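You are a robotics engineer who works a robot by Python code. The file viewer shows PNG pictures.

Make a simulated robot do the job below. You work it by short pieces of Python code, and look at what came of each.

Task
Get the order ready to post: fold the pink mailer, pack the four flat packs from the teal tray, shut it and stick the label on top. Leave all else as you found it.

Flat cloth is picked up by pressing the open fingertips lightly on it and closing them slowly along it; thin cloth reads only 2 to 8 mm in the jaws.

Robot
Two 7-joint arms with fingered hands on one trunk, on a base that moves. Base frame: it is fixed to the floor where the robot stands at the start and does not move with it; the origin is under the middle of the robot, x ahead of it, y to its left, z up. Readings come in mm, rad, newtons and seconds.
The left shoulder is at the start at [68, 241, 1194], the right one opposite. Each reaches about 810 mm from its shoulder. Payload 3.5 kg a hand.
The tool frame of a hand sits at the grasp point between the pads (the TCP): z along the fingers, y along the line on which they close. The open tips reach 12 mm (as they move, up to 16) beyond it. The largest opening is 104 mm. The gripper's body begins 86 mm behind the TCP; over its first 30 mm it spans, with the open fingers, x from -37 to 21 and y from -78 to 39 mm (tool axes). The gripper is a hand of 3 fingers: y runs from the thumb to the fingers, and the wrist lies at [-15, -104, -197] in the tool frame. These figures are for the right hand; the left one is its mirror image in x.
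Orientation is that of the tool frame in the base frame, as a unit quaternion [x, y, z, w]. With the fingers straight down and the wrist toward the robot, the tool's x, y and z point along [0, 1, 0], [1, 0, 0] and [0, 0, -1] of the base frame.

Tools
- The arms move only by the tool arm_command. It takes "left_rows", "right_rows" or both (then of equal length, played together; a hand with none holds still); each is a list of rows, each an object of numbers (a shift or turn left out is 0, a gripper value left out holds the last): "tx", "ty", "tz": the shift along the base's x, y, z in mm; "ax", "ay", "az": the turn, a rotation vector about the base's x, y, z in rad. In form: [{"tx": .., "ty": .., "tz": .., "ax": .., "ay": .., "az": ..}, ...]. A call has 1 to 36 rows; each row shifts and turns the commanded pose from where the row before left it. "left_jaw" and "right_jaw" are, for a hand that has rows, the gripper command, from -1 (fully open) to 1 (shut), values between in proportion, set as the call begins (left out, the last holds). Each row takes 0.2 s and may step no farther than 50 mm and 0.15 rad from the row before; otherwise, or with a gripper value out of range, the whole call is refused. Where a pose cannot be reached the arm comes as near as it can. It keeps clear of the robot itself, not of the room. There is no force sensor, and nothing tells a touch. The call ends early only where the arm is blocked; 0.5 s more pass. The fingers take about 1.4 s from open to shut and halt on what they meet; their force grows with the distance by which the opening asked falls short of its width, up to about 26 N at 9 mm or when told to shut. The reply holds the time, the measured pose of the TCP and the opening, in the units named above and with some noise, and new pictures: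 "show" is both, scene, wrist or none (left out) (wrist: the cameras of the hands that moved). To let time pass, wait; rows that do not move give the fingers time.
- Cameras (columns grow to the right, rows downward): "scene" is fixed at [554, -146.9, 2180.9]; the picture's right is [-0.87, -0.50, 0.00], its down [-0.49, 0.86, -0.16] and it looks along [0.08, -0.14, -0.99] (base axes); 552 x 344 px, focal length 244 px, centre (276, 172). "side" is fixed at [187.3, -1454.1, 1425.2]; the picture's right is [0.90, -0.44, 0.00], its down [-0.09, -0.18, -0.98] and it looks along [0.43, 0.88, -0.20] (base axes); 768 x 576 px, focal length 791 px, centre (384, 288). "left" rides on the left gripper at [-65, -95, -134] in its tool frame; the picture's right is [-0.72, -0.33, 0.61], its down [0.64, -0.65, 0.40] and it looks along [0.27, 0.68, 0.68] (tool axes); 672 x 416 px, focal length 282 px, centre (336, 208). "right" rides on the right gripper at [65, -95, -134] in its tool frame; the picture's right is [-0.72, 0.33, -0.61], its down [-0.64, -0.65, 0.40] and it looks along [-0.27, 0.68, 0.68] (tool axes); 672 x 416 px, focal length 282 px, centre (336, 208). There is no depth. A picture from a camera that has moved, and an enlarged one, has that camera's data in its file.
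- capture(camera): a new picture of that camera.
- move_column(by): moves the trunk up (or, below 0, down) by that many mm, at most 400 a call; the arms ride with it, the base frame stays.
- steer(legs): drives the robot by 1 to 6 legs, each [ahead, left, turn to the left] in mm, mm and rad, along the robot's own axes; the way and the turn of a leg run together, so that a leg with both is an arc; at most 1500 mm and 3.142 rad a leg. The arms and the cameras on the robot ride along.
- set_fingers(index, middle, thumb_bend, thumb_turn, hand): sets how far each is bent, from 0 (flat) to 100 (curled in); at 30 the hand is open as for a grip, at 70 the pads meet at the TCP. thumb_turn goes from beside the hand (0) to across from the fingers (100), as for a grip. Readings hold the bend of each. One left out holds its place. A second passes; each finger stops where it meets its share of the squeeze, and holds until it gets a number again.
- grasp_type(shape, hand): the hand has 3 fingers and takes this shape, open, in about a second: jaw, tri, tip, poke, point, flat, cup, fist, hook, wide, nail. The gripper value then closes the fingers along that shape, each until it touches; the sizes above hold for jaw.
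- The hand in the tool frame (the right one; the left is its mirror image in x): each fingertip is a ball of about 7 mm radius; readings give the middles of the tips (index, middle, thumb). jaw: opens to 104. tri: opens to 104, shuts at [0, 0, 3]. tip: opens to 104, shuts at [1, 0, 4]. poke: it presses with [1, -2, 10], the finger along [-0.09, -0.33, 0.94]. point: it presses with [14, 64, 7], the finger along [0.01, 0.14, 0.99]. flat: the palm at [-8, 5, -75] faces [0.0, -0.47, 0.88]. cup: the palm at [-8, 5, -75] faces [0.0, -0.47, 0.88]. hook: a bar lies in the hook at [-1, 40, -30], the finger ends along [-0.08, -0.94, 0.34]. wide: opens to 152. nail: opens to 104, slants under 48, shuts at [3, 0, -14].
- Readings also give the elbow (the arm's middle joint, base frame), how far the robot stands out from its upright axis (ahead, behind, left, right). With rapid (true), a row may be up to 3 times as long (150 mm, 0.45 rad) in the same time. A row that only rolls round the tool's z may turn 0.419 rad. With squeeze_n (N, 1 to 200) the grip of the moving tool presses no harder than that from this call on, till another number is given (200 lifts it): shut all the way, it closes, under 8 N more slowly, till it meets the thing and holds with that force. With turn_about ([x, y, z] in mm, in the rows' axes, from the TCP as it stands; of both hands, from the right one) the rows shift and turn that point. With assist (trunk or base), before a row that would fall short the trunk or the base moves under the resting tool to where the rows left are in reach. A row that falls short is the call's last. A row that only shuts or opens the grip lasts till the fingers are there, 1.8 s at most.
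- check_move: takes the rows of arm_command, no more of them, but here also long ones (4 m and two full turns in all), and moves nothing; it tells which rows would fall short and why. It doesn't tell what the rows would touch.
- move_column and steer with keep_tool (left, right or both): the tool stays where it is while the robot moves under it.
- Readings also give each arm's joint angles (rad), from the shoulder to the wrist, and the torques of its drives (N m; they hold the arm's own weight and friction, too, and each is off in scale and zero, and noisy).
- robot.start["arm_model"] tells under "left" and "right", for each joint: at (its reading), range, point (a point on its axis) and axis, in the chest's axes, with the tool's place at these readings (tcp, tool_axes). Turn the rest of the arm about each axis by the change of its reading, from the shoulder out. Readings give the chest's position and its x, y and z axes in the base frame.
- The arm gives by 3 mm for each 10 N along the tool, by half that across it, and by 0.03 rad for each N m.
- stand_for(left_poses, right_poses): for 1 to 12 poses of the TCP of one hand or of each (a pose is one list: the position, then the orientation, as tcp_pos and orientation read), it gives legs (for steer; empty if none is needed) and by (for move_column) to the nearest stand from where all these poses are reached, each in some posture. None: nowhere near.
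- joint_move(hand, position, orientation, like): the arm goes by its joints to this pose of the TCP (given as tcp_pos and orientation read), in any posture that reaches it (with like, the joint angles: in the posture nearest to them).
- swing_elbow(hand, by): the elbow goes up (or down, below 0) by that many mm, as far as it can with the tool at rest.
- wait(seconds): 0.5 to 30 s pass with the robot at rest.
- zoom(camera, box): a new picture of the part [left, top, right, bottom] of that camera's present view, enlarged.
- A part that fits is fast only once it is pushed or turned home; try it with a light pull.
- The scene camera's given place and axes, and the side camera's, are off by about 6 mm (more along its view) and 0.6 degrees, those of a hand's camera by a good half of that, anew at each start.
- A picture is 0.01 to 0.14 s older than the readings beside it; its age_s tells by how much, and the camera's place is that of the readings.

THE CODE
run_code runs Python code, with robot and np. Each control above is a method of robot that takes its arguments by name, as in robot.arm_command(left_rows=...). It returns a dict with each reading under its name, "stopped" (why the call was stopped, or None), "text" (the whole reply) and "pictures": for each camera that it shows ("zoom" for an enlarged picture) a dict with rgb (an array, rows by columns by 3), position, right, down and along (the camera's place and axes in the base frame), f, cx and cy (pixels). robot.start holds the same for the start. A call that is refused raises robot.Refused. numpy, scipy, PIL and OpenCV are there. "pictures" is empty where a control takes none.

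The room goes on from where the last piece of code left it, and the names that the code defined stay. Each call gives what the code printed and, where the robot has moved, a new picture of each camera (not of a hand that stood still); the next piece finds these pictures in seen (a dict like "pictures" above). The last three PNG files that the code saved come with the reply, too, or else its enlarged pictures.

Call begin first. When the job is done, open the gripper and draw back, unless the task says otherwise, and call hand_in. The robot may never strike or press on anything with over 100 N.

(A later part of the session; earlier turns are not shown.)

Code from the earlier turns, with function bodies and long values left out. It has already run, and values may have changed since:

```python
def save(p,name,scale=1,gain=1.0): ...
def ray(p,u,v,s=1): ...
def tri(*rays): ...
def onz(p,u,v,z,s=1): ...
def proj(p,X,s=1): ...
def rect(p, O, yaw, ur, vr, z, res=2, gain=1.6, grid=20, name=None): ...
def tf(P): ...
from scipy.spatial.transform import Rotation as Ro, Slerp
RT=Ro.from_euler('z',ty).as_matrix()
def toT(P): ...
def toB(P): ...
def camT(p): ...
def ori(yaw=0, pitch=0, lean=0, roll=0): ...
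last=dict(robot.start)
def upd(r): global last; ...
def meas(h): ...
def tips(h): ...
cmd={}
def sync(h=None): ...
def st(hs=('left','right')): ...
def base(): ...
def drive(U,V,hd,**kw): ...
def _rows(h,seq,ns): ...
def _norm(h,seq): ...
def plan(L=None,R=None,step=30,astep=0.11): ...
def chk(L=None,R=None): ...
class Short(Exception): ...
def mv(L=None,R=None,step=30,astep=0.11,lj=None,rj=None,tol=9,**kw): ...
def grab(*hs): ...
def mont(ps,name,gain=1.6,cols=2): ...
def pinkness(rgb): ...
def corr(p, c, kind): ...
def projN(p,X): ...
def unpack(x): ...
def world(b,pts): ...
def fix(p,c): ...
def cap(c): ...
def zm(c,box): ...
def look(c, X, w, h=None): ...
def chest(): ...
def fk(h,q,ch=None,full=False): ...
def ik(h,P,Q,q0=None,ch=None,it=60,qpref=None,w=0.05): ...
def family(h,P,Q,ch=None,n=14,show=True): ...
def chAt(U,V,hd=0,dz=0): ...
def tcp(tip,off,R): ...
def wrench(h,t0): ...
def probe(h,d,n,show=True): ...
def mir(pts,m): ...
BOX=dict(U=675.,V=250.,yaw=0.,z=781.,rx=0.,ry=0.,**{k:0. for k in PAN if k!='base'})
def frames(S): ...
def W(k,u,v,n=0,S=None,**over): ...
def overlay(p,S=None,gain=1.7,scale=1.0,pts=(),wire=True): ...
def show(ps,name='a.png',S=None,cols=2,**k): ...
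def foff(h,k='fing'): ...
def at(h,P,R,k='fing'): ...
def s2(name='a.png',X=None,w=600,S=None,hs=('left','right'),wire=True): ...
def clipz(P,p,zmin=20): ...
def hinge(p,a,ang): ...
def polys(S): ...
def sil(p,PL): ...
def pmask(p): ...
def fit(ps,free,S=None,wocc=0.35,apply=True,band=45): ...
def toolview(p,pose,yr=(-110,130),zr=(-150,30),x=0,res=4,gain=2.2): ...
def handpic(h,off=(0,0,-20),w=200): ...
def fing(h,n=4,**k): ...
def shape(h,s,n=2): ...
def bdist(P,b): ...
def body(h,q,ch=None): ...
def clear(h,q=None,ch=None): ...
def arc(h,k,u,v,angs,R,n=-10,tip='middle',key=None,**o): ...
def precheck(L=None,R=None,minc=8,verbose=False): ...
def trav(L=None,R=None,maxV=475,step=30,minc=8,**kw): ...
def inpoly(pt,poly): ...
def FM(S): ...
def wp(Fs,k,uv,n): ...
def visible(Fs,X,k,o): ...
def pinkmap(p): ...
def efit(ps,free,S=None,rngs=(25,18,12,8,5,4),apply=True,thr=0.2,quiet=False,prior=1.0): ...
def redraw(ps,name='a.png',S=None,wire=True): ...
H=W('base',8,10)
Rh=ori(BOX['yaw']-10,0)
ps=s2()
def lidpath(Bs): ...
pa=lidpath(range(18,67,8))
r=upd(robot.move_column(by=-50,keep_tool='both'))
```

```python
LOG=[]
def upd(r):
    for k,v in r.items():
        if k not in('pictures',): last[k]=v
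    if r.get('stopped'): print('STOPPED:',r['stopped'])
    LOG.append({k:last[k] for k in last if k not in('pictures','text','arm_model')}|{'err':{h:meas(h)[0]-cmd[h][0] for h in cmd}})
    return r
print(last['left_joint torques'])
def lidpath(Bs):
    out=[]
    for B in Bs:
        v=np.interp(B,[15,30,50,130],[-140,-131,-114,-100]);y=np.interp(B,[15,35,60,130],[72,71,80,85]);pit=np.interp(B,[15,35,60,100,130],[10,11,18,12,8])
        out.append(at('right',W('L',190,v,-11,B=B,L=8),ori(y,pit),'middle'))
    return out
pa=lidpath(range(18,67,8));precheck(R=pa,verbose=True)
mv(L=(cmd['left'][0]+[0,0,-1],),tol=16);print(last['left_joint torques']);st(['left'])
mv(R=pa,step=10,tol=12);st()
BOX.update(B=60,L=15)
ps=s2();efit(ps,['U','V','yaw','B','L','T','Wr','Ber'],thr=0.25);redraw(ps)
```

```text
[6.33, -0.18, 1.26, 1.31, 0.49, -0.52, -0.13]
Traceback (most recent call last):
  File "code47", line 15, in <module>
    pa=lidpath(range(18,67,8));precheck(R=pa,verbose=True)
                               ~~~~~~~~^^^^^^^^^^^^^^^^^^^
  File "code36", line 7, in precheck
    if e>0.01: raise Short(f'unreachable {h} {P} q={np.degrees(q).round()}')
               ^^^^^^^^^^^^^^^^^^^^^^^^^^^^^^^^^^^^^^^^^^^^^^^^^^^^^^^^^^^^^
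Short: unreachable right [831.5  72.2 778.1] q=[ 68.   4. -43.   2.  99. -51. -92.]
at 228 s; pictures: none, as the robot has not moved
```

```python
_ik=ik
def ik(h,P,Q,q0=None,ch=None,**k):
    q,e=_ik(h,P,Q,q0,ch,**k)
    if e>0.005 and q[3]<0.35:
        q2=q.copy();q2[3]=0.6;q2[0]-=0.3;q2,e2=_ik(h,P,Q,q2,ch,**k)
        if e2<e: return q2,e2
    return q,e
sh=fk('right',last['right_joint angles'],None,True)[2]
print(sh[1],sh[5],np.linalg.norm(sh[5]-sh[1]))
P,Q=meas('right');wl=Q.T@(sh[5]-P);print(wl)
for P,Q in pa: print(np.linalg.norm(P+Q@wl-sh[1]).round(1),end=' ')
chk(R=pa);
```

```text
[ 308.7 -165.1 1222.1] [809.7 -68.6 944. ] 581.0361940650164
[ -14.1 -103.9 -196.7]
571.2 557.9 543.3 538.3 534.7 531.1 518.0 right hand would fall short: row 1, 2, 3, 4, 6, 7 (row 1: joint 4 at its end (1 is at the shoulder); short by 10.0 mm and 0.035 rad; another posture of the arm reaches the last pose; with assist the robot looks for a place from which the rows are in reach)
right fingertips at the last pose, as now bent (base frame): [[799.0, 18.0, 890.0], [823.0, 22.0, 891.0], [756.0, -12.0, 904.0]]
at 228 s; pictures: scene, side
```

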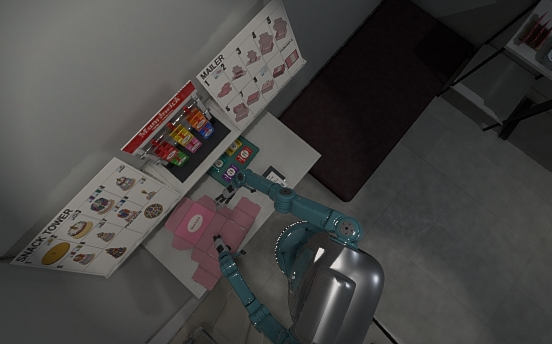

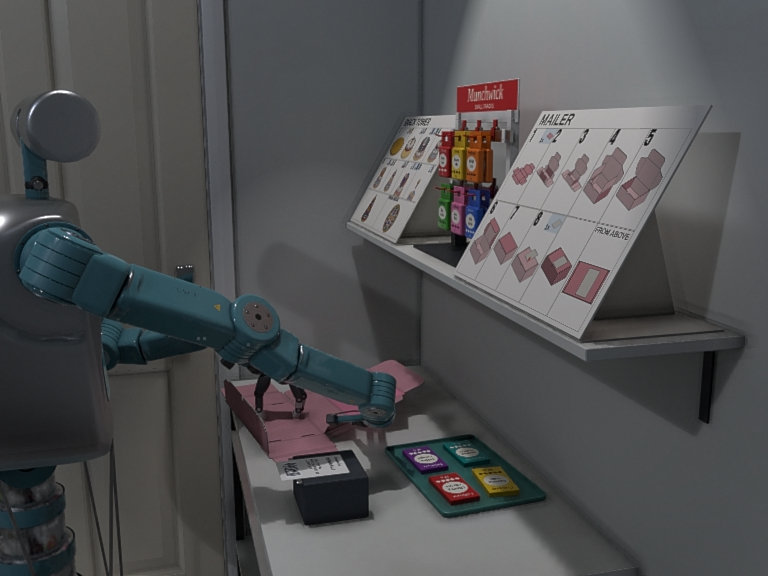

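```python
def jmove(h,P,Q,like):
    r=upd(robot.joint_move(hand=h,position=toB(P).tolist(),orientation=Ro.from_matrix(RT@Q).as_quat().tolist(),like=list(map(float,like))));cmd[h]=(np.array(P,float),Q);return r
q0=np.array(last['right_joint angles']);P,Q=pa[0];q,e=ik('right',P,Q);print(np.degrees(q),e)
for s in np.linspace(0,1,5):
    p,R=fk('right',q0+(q-q0)*s);print(p+R@foff('right','middle'))
r=jmove('right',P,Q,q);st();print(last['left_joint torques'])
ps=s2();efit(ps,['U','V','yaw','B','L','T','Wr','Ber'],thr=0.25);redraw(ps)
```

```text
[ 57.5  15.2 -47.2  33.9  91.  -47.4 -70.1] 6.912434119381056e-05
[869.3 161.2 805.7]
[876.6 159.7 807.6]
[879.5 159.6 809.9]
[878.  160.9 812.4]
[871.8 163.7 815. ]
left tcp [673.8 277.6 795.2] err [ 3.2  0.1 10.2] rot err 0.5 open 61.6 elbow [302.7 380.2 952.9] q [ 29.  12. -34.  91.  14. -67.  15.]
   tips [[709.8, 268.5, 791.6], [710.7, 284.8, 790.8], [636.1, 281.1, 791.7]] bend [47.0, 48.0, 45.0, 100.0]
right tcp [832.5  70.8 778.3] err [ 1.  -1.3  0.2] rot err 0.6 open 0.1 elbow [ 558.5 -162.1 1048.8] q [ 57.  16. -48.  35.  91. -47. -69.]
   tips [[850.6, 157.9, 815.6], [876.2, 162.6, 816.3], [813.0, 129.1, 834.4]] bend [1.0, 0.0, 70.0, 0.0]
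[5.99, -0.38, 1.34, 1.75, 0.44, -0.23, 0.0]
efit U=665.3 V=270.1 yaw=10.4 B=13.5 L=3.6 T=-1.1 Wr=25.7 Ber=27.5 inl 502 / 598
at 230 s; pictures: scene, right, side, a.png
```

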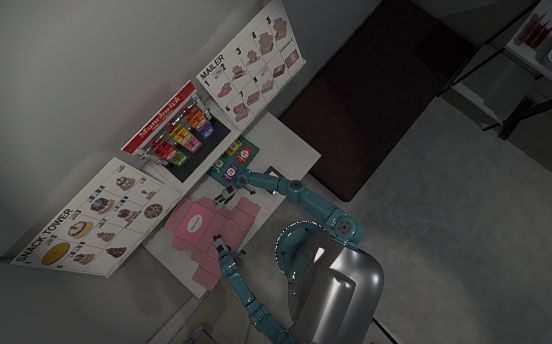

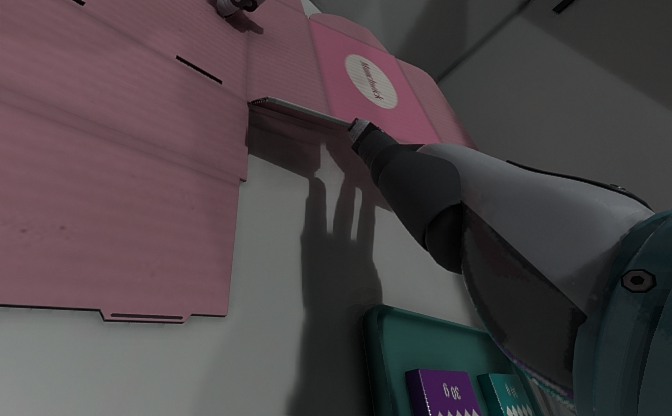

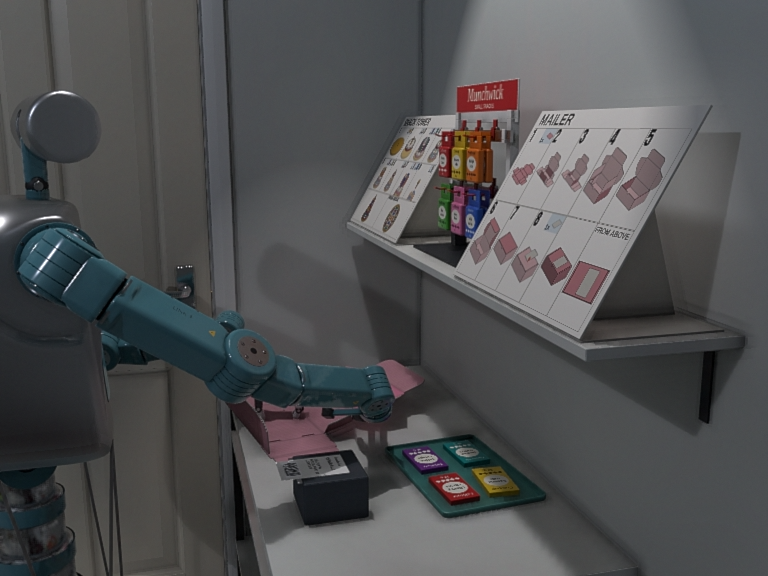

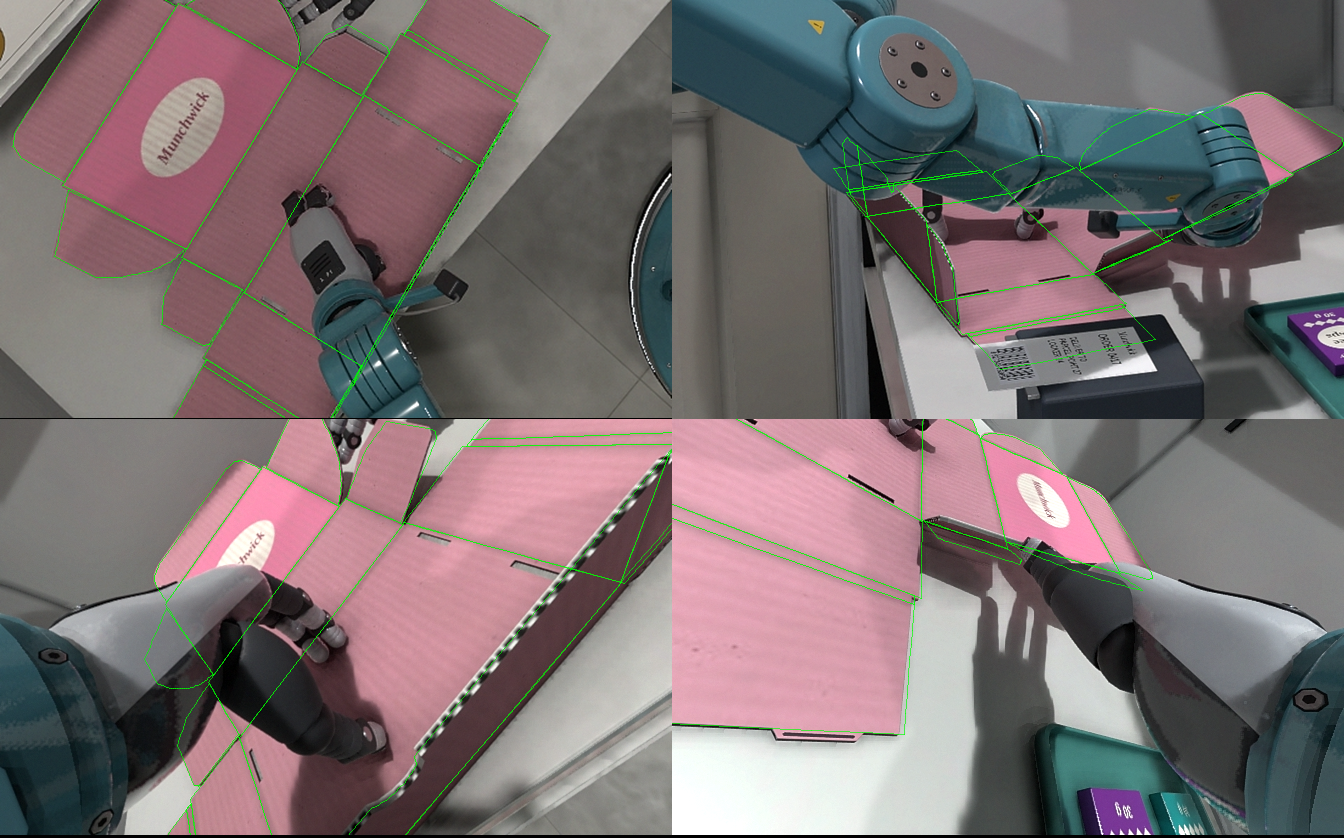

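```python
r=upd(robot.move_column(by=-60,keep_tool='both'));print(r['text'][-420:]);st();print(chest()[0],last['left_joint torques'],clear('right'))
def lidpath(Bs):
    out=[]
    for B in Bs:
        v=np.interp(B,[14,18,30,50,130],[-130,-108,-95,-90,-90]);y=np.interp(B,[15,35,60,130],[75,80,85,88]);pit=np.interp(B,[15,35,60,100,130],[12,18,20,12,8])
        out.append(at('right',W('L',190,v,-11,B=B,L=5),ori(y,pit),'middle'))
    return out
pa=lidpath([16,18,24,32,40,48,56]);precheck(R=pa,verbose=True)
```

```text
int angles: [0.991, 0.45, -0.824, 1.068, 1.403, -0.89, -0.827]
right_joint torques: [13.35, 0.41, 4.37, 4.24, 0.9, 0.48, -0.01]
right_elbow: [517.6, -318.1, 984.6]
trunk travel left (down, up): [-257.0, 497.0]
robot x, y, heading: [195.9, 14.9, 0.067]
stands out: [703.0, 240.0, 363.0, 428.0]
chest position: [252.6, 17.7, 1165.0]
chest axes: [[0.9845, 0.0666, -0.1625], [-0.0675, 0.9977, 0.0], [0.1621, 0.0109, 0.9867]]
left tcp [673.  278.8 794.7] err [2.4 1.3 9.7] rot err 0.5 open 61.0 elbow [321.4 396.3 899.2] q [ 33.  14. -32. 103.  15. -79.  17.]
   tips [[709.0, 269.8, 791.1], [710.7, 287.3, 790.6], [634.2, 282.5, 791.1]] bend [47.0, 47.0, 46.0, 99.0]
right tcp [831.7  71.6 779.2] err [ 0.2 -0.6  1.1] rot err 0.3 open 0.1 elbow [ 569.5 -211.5  984.6] q [ 57.  26. -47.  61.  80. -51. -47.]
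   tips [[849.1, 158.8, 816.6], [873.5, 164.1, 817.0], [808.9, 129.8, 835.6]] bend [1.0, 0.0, 32.0, 0.0]
[ 244.4   66.4 1165. ] [6.54, 0.18, 1.68, 1.9, 0.21, 0.19, 0.01] (55, 'printer', 'cam')
right min clear (46, 'printer', 'fore') margin 42 end elbow [ 567. -204.  984.] [ 56.  24. -43.  64.  91. -56. -60.]
at 232 s; pictures: scene, side
```

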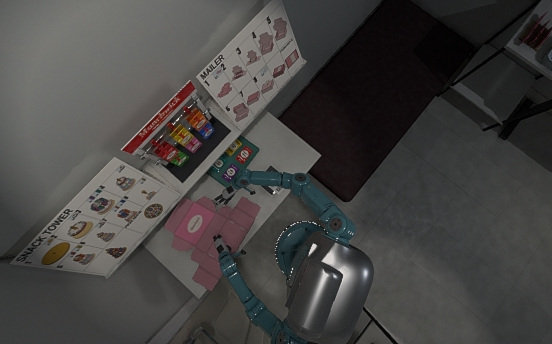

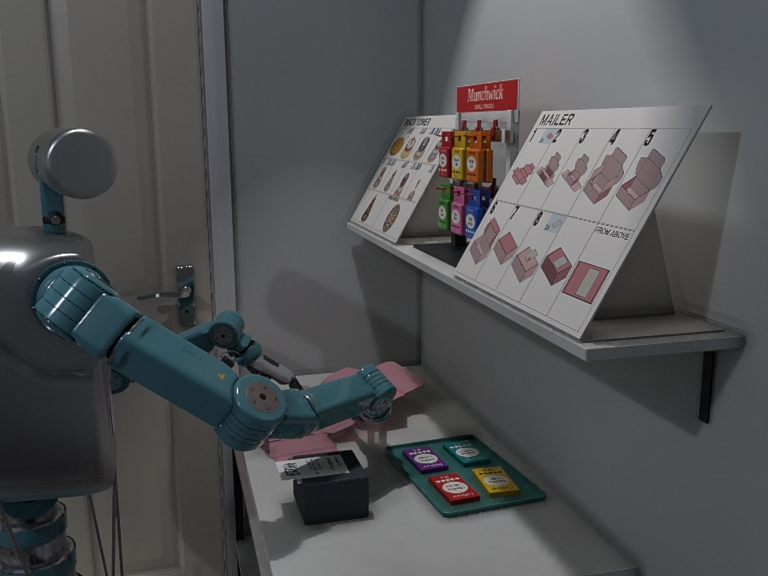

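```python
mv(R=pa,step=8,tol=12);st()
BOX.update(B=50,L=15,Wr=25,Ber=25)
ps=s2();fit(ps,['yaw','B','L']);efit(ps,['U','V','yaw','B','L','T','Wr','Ber'],thr=0.25);redraw(ps)
```

```text
left tcp [672.8 279.2 794.4] err [2.2 1.7 9.4] rot err 0.5 open 56.5 elbow [320.9 391.2 898.1] q [ 33.  14. -32. 103.  15. -79.  17.]
   tips [[707.0, 270.1, 790.1], [708.5, 286.9, 791.6], [635.8, 283.3, 791.7]] bend [49.0, 49.0, 48.0, 100.0]
right tcp [803. 115. 823.] err [ 1.2 -0.7 -1. ] rot err 0.7 open 95.9 elbow [ 566.9 -206.4  981.5] q [ 56.  24. -42.  65.  90. -57. -59.]
   tips [[801.9, 197.7, 877.5], [824.3, 205.9, 876.8], [767.6, 157.3, 886.6]] bend [1.0, 0.0, 70.0, 0.0]
fit {'yaw': 19.5, 'B': 55.2, 'L': 9.8}
efit U=659.3 V=281.4 yaw=18.8 B=57.7 L=3.5 T=0.1 Wr=57.1 Ber=22.2 inl 438 / 595
at 236 s; pictures: scene, right, left, side, a.png
```

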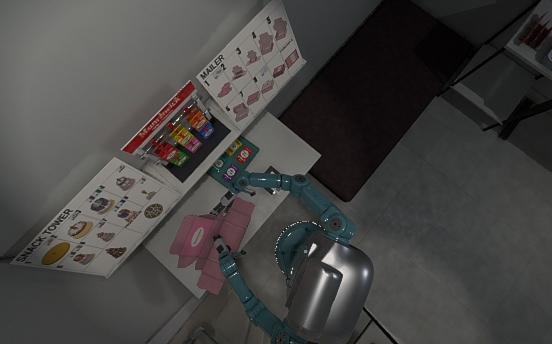

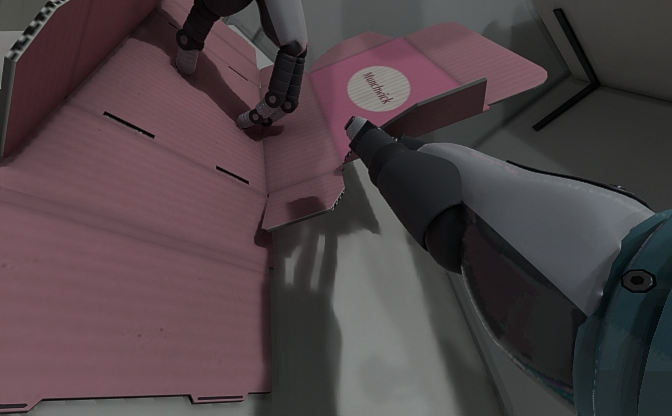

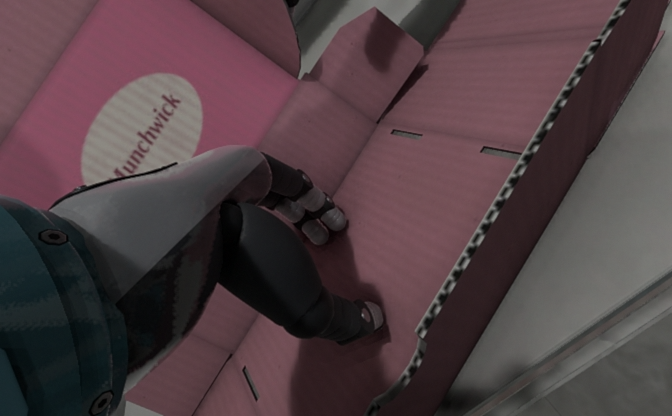

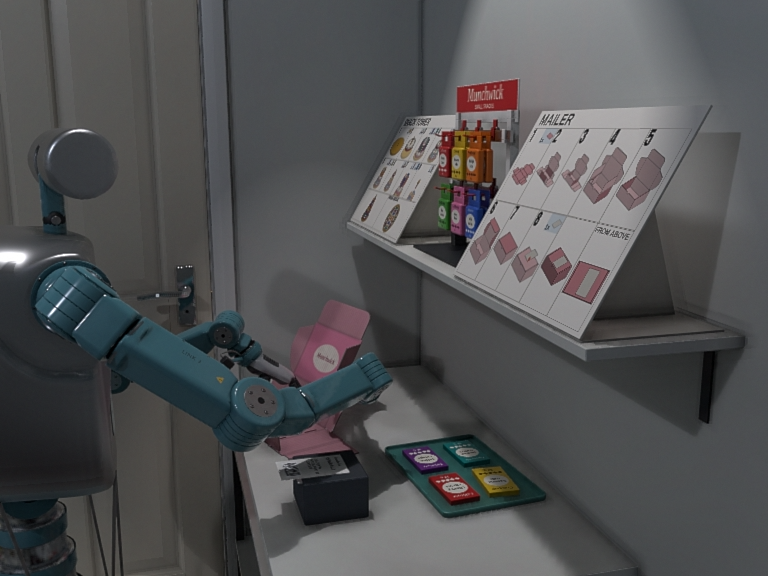

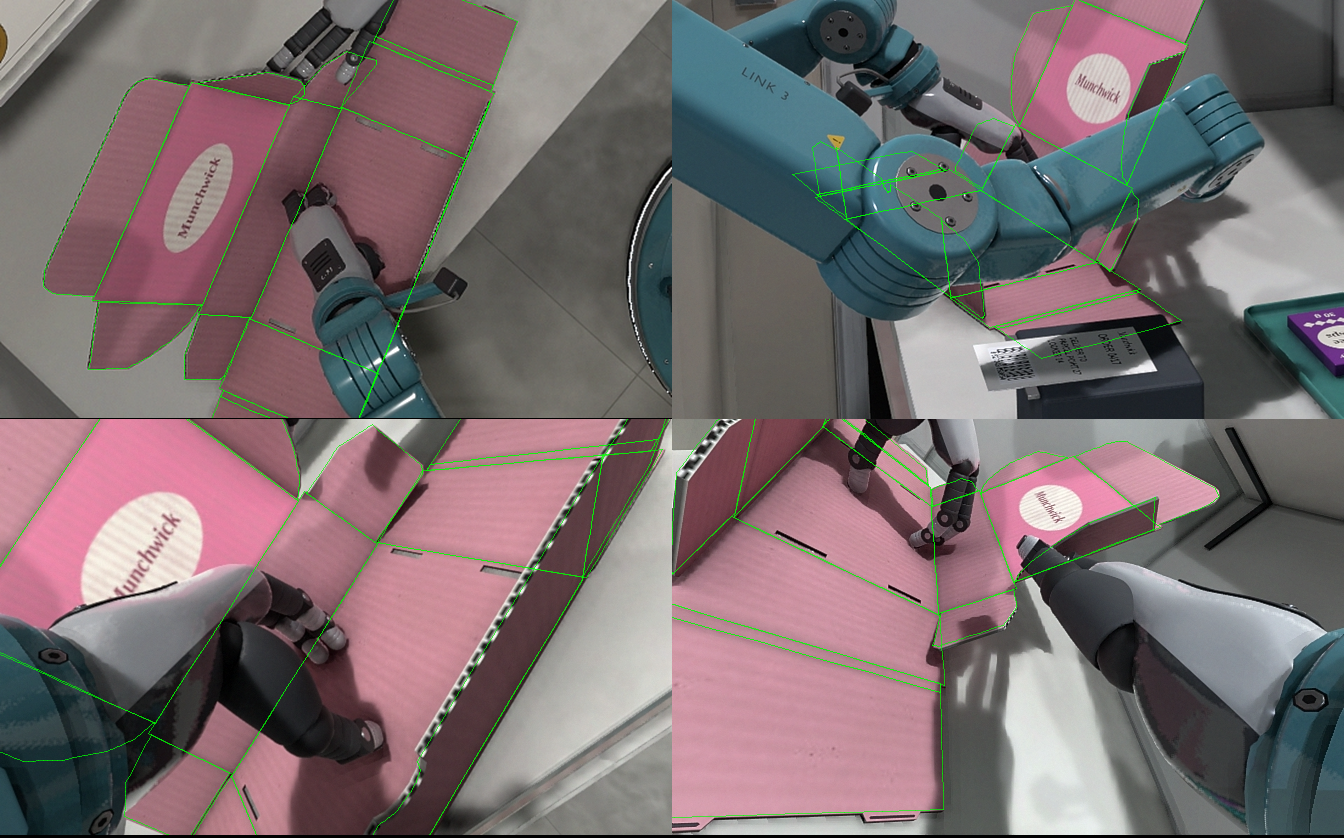

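```python
mv(R=[at('right',(850,190,855),ori(82,16),'middle'),at('right',(868,160,835),ori(78,12),'middle'),at('right',(860,100,850),ori(70,8),'middle'),at('right',(830,40,900),ori(55,3),'middle')],step=15,tol=12)
shape('right','hook')
BOX.update(B=25,L=0,Wr=20,Ber=20)
ps=s2();efit(ps,['U','V','yaw','B','L','T','Wr','Ber','F'],thr=0.25);redraw(ps);st()
```

```text
efit U=659.1 V=280.8 yaw=18.7 B=24.6 L=2.7 T=-2.7 Wr=34.5 Ber=22.4 F=86.0 inl 475 / 616
left tcp [672.4 278.9 794.2] err [1.8 1.4 9.2] rot err 0.4 open 56.6 elbow [324.1 398.9 896.7] q [ 33.  14. -32. 103.  15. -80.  17.]
   tips [[706.7, 269.8, 789.8], [709.7, 286.5, 791.1], [635.5, 283.0, 791.6]] bend [48.0, 48.0, 48.0, 100.0]
right tcp [759.7 -39.9 875.6] err [-1.5 -0.8  0.9] rot err 0.2 open 39.7 elbow [ 523.5 -346.1 1025.7] q [ 50.  54. -42. 107.  66. -61.  -1.]
   tips [[771.6, -9.5, 894.7], [790.0, -15.8, 887.9], [745.6, 26.4, 920.0]] bend [59.0, 52.0, 74.0, 13.0]
at 242 s; pictures: scene, right, side, a.png
```

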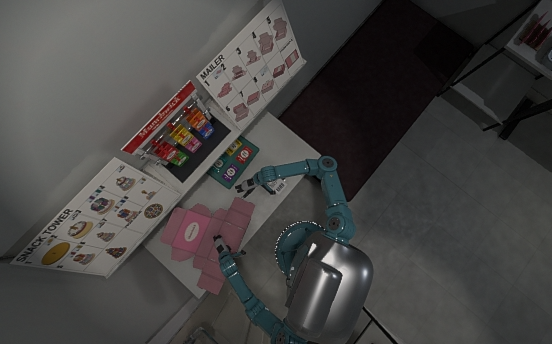

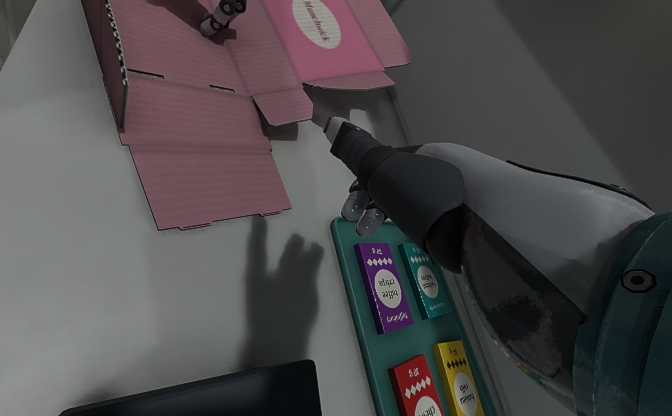

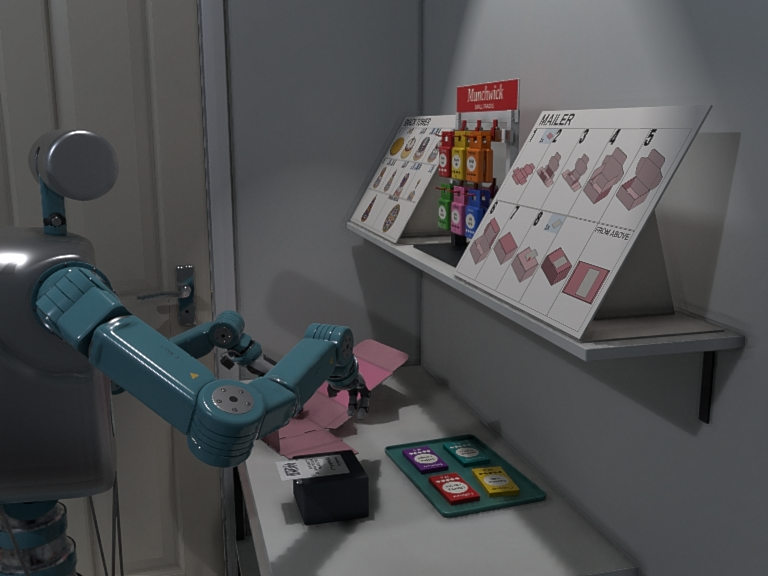

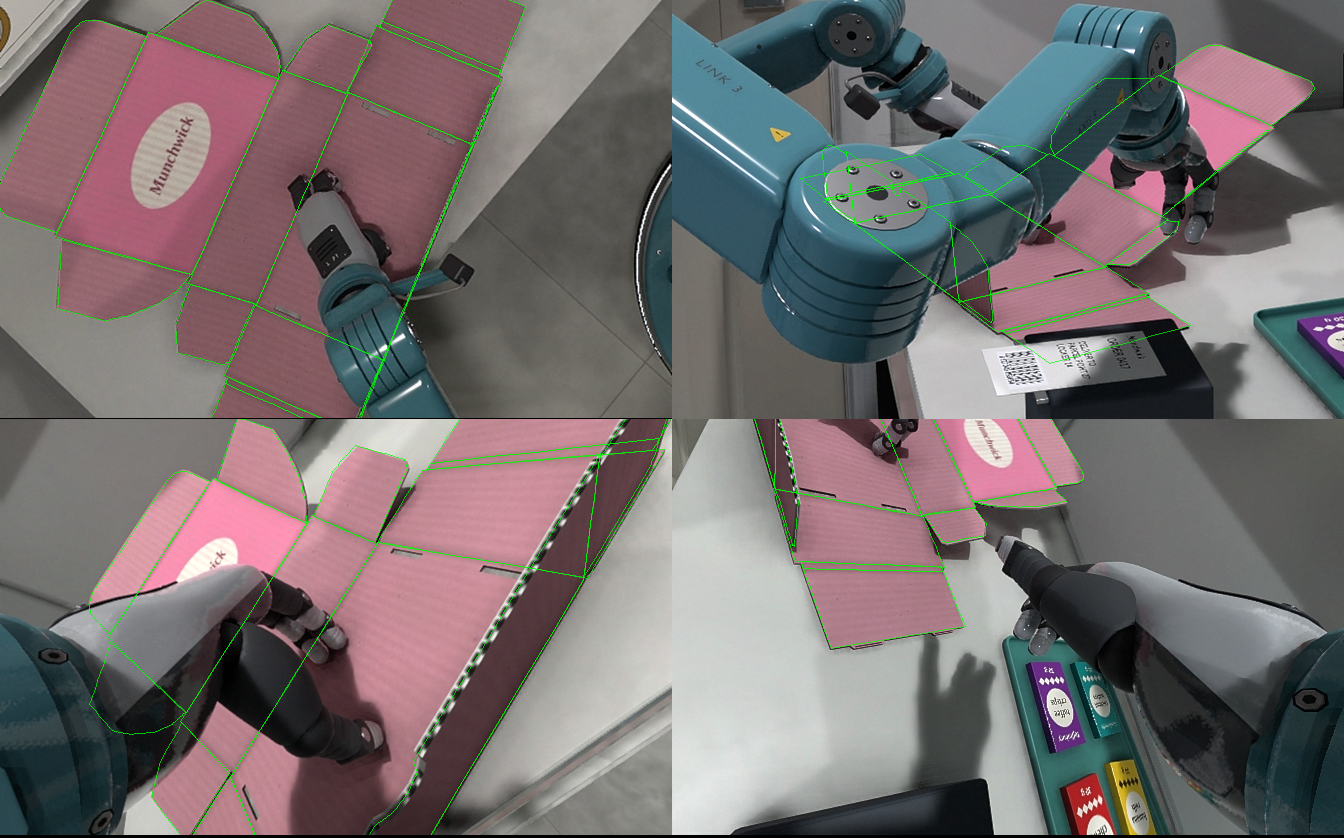

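```python
def up(h,d,**k): return mv(**{h[0].upper():(cmd[h][0]+[0,0,d],)},tol=k.pop('tol',16),**k)
up('left',28);st(['left']);sync('left')
mv(L=(None,),lj=0.85)
PV=W('base',12,-48);Rh=ori(5,0)
mv(L=((PV[0],PV[1],812),Rh));mv(L=((PV[0],PV[1],787),Rh),step=6,tol=14)
def turned(S,P,da):
    S=dict(S);c,s=np.cos(np.radians(da)),np.sin(np.radians(da));d=np.array([S['U']-P[0],S['V']-P[1]])
    S['U'],S['V']=P[0]+c*d[0]-s*d[1],P[1]+s*d[0]+c*d[1];S['yaw']+=da;return S
def hp(da,du,z,y): 
    E=W('Ir',64.3+du,-240,S=turned(BOX,PV,da));return at('right',(E[0],E[1],z),ori(y,0),'middle')
trav(R=[hp(0,18,860,22),hp(0,18,805,22)]);mv(R=hp(0,18,785.5,22),step=6)
pa=[hp(da,5.5,785.5,22+da*0.45) for da in range(0,-45,-4)];precheck(R=pa,verbose=True)
mv(R=pa,step=8);st()
BOX.update({k:turned(BOX,PV,-44)[k] for k in('U','V','yaw')})
ps=s2();efit(ps,['U','V','yaw','B','L','T','Wr','Ber','F'],thr=0.25);redraw(ps)
```

```text
left tcp [672.5 278.5 818.9] err [1.9 1.1 5.9] rot err 0.5 open 58.2 elbow [332.4 398.2 899.4] q [ 35.  14. -32. 106.  16. -84.  17.]
   tips [[708.0, 269.4, 815.8], [710.6, 286.6, 815.7], [635.6, 281.7, 815.0]] bend [48.0, 47.0, 48.0, 100.0]
{'right': ((69, 'printer', 'elbow'), [546.0, -221.0, 960.0])}
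right min clear (60, 'printer', 'fore') margin 15 end elbow [ 471. -237.  905.] [  32.   27.  -59.  123.   -3. -100.   72.]
left tcp [686.9 240.  796.1] err [1.  0.8 9.1] rot err 0.2 open 7.9 elbow [358.8 389.5 911.5] q [ 40.  12. -45.  99.   8. -82.  38.]
   tips [[699.1, 234.6, 793.0], [696.3, 252.7, 791.8], [676.0, 238.9, 793.5]] bend [67.0, 67.0, 67.0, 100.0]
right tcp [623.6  48.3 776.1] err [ 5.  -1.9  1.8] rot err 0.9 open 39.7 elbow [ 473.4 -237.1  906. ] q [  32.   27.  -59.  123.   -3. -100.   72.]
   tips [[655.7, 57.3, 794.0], [660.6, 40.2, 787.4], [669.5, 100.7, 817.4]] bend [59.0, 52.0, 74.0, 14.0]
efit U=682.2 V=286.8 yaw=-21.7 B=23.8 L=0.4 T=3.2 Wr=33.4 Ber=19.5 F=87.7 inl 413 / 542
at 257 s; pictures: scene, right, left, side, a.png
```

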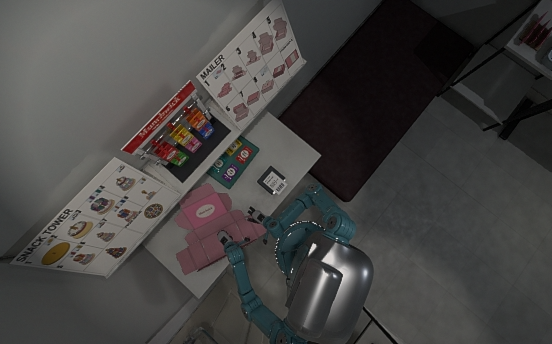

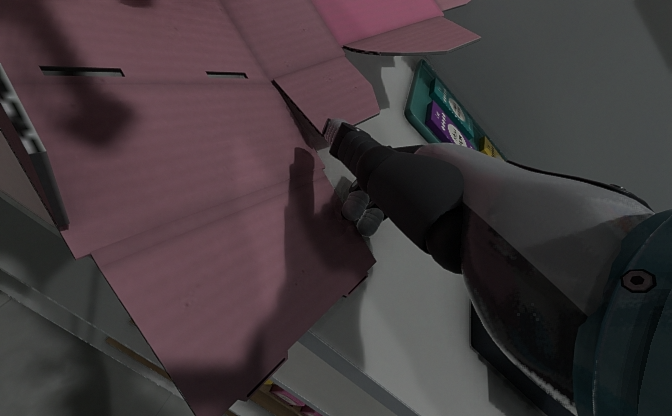

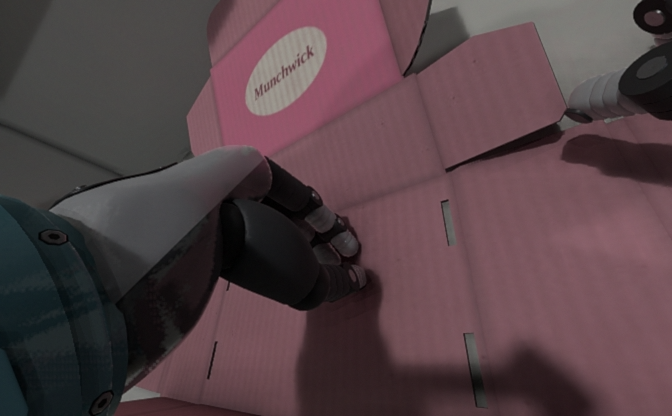

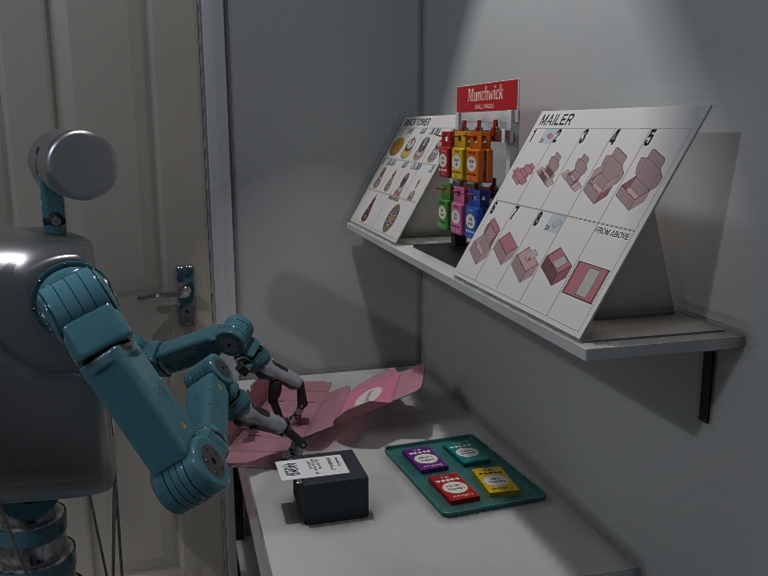

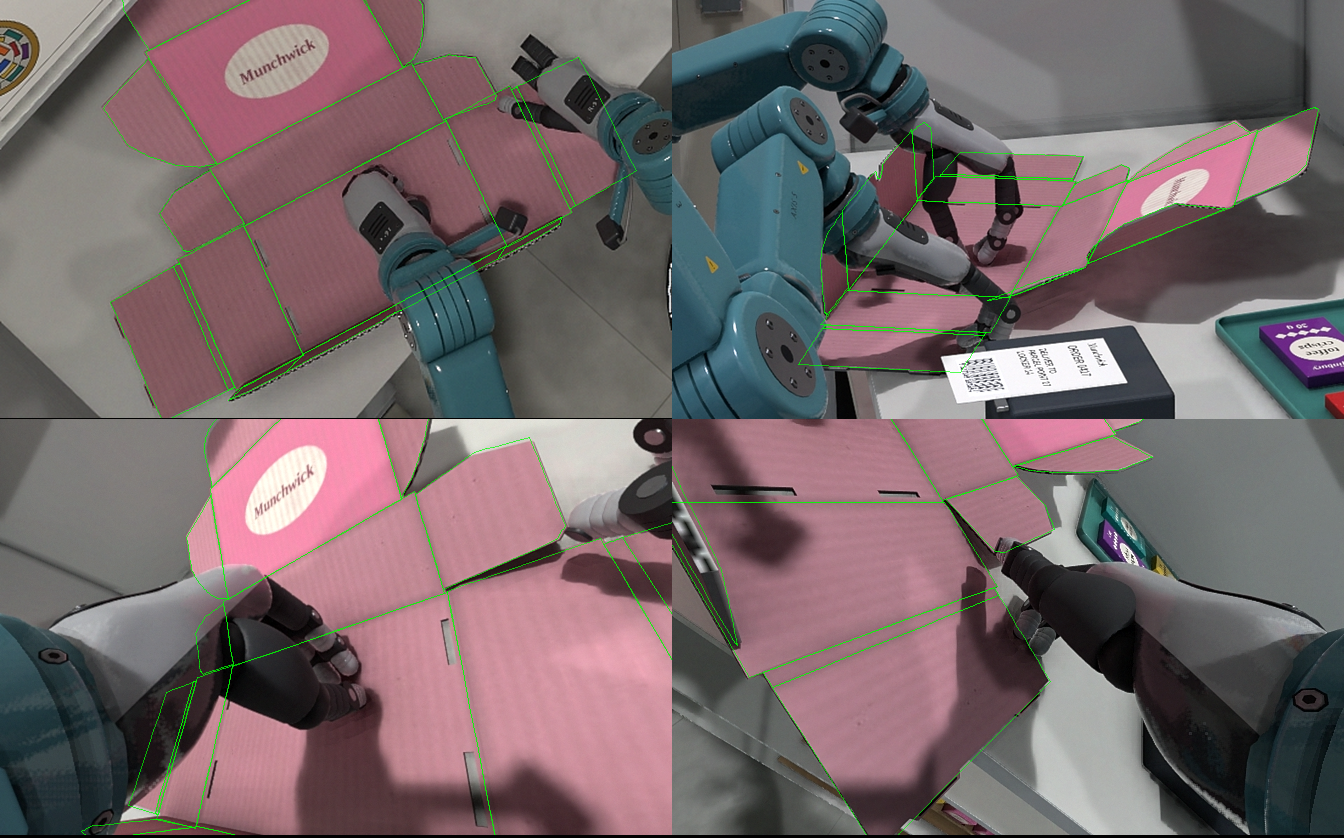

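```python
mv(R=[(cmd['right'][0]+[10,-5,4],),(cmd['right'][0]+[10,-5,70],)],tol=14)
up('left',25);sync('left');mv(L=(None,),lj=-0.25)
H=W('base',-8,35);Rh=ori(BOX['yaw']-12,0)
mv(L=((H[0],H[1],812),Rh));mv(L=((H[0],H[1],785),Rh),step=6,tol=14)
trav(R=((720,10,900),ori(55,5)))
shape('right','point');fing('right',index=0,middle=0)
def lidpose(B,v,n,y,pit,u=188,L=3): return at('right',W('L',u,v,n,B=B,L=L),ori(y,pit),'middle')
a0=lidpose(24,-190,-18,75,8);a1=lidpose(24,-130,-26,76,10);a2=lidpose(24,-75,-26,78,11)
print([(p+R@foff('right','middle')).round().tolist() for p,R in(a0,a1,a2)])
precheck(R=[(a0[0]+[0,0,60],a0[1]),a0,a1,a2],verbose=True,minc=-50);st();ps=s2()
```

```text
{'right': ((126, 'printer', 'palm'), [527.0, -331.0, 1008.0])}
right bend [0.0, 1.0, 100.0, 62.0] [[11.4, 96.0, -23.3], [-11.3, 105.6, -18.1], [17.8, 30.2, -27.3]]
[[784.0, 42.0, 816.0], [809.0, 96.0, 809.0], [830.0, 147.0, 809.0]]
right min clear (-8, 'printer', 'palm') margin 32 end elbow [ 551. -241.  973.] [ 52.  31. -45.  69.  84. -54. -53.]
left tcp [690.  320.1 793.4] err [ 2.3 -2.2  8.4] rot err 0.5 open 62.8 elbow [345.6 473.4 952.7] q [ 46.  28. -41.  90.  52. -66. -14.]
   tips [[718.0, 294.1, 788.9], [728.8, 307.5, 789.5], [655.6, 342.3, 789.7]] bend [46.0, 46.0, 46.0, 100.0]
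right tcp [719.2  10.  899.1] err [-0.8 -0.  -0.9] rot err 0.3 open 50.8 elbow [ 524.3 -328.3 1005.9] q [ 48.  49. -40. 118.  57. -67.  10.]
   tips [[763.3, 93.1, 931.2], [787.7, 88.4, 926.8], [720.4, 42.7, 929.1]] bend [0.0, 1.0, 100.0, 62.0]
at 275 s; pictures: scene, right, left, side, a.png
```

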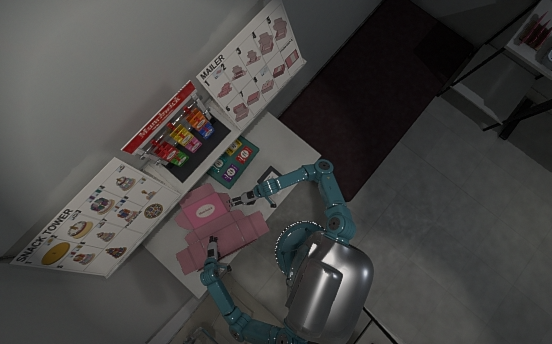

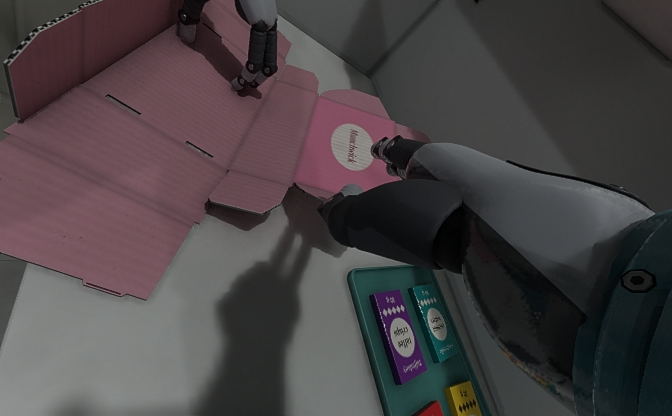

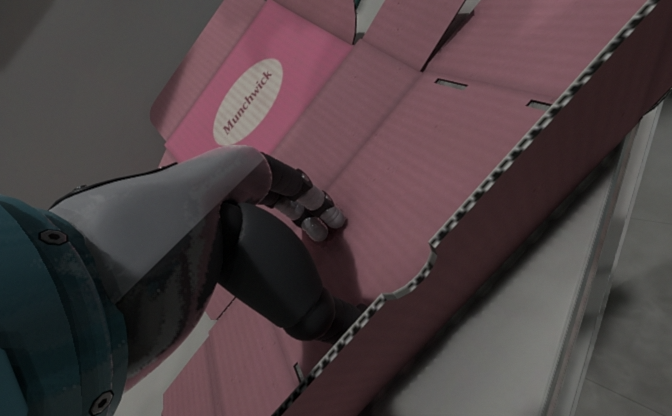

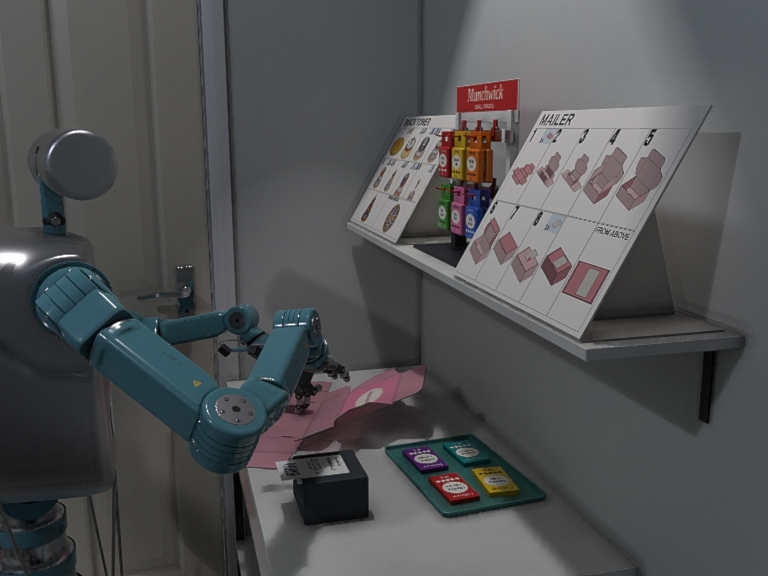

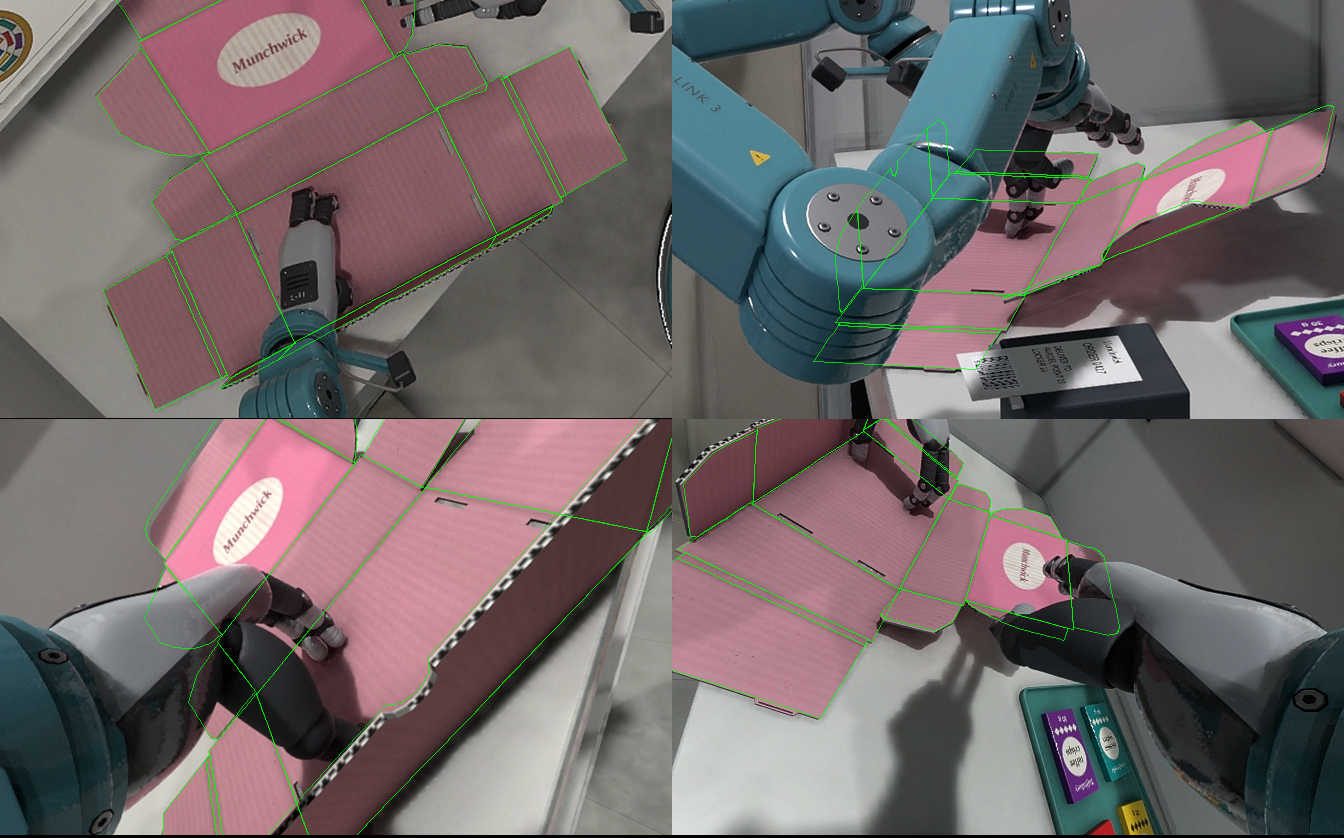

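```python
efit(ps,['U','V','yaw','B','L','T','Wr','Ber','F'],thr=0.25)
a0=lidpose(24,-176,10,75,3);a1=lidpose(24,-130,-10,77,5);a2=lidpose(24,-80,-24,80,9)
pre=[(a0[0]+[-10,-20,60],a0[1]),a0,a1,a2]
pa=[lidpose(B,np.interp(B,[24,50],[-80,-60]),np.interp(B,[24,70],[-24,-12]),np.interp(B,[24,60],[80,85]),np.interp(B,[24,45,90],[9,14,10])) for B in range(32,89,8)]
precheck(R=pre+pa,verbose=True,minc=12)
mv(R=pre,step=14);mv(R=pa,step=12);st()
BOX.update(B=85,L=10);ps=s2();efit(ps,['U','V','yaw','B','L','T','Wr','Ber','F'],thr=0.25);redraw(ps)
```

```text
efit U=681.9 V=286.7 yaw=-21.7 B=23.0 L=0.6 T=-0.7 Wr=32.4 Ber=19.6 F=87.3 inl 509 / 650
right min clear (25, 'printer', 'wrist') margin 30 end elbow [ 556. -258.  988.] [ 54.  34. -47.  96.  76. -62. -30.]
left tcp [690.1 320.  793.3] err [ 2.4 -2.2  8.3] rot err 0.6 open 62.8 elbow [340.6 472.  951.9] q [ 46.  28. -41.  90.  52. -65. -14.]
   tips [[718.1, 294.0, 788.8], [728.6, 308.2, 790.4], [655.7, 342.2, 789.5]] bend [46.0, 46.0, 46.0, 100.0]
right tcp [715.7  99.6 863.6] err [-0.8 -1.4 -0.1] rot err 0.2 open 58.0 elbow [ 554.  -258.5  986. ] q [ 54.  35. -47.  96.  76. -62. -30.]
   tips [[722.2, 194.3, 913.5], [736.3, 199.2, 900.1], [698.9, 126.9, 895.5]] bend [0.0, 0.0, 100.0, 62.0]
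efit U=682.1 V=286.8 yaw=-21.8 B=91.8 L=6.5 T=-2.9 Wr=10.9 Ber=21.8 F=87.3 inl 504 / 635
at 283 s; pictures: scene, right, side, a.png
```

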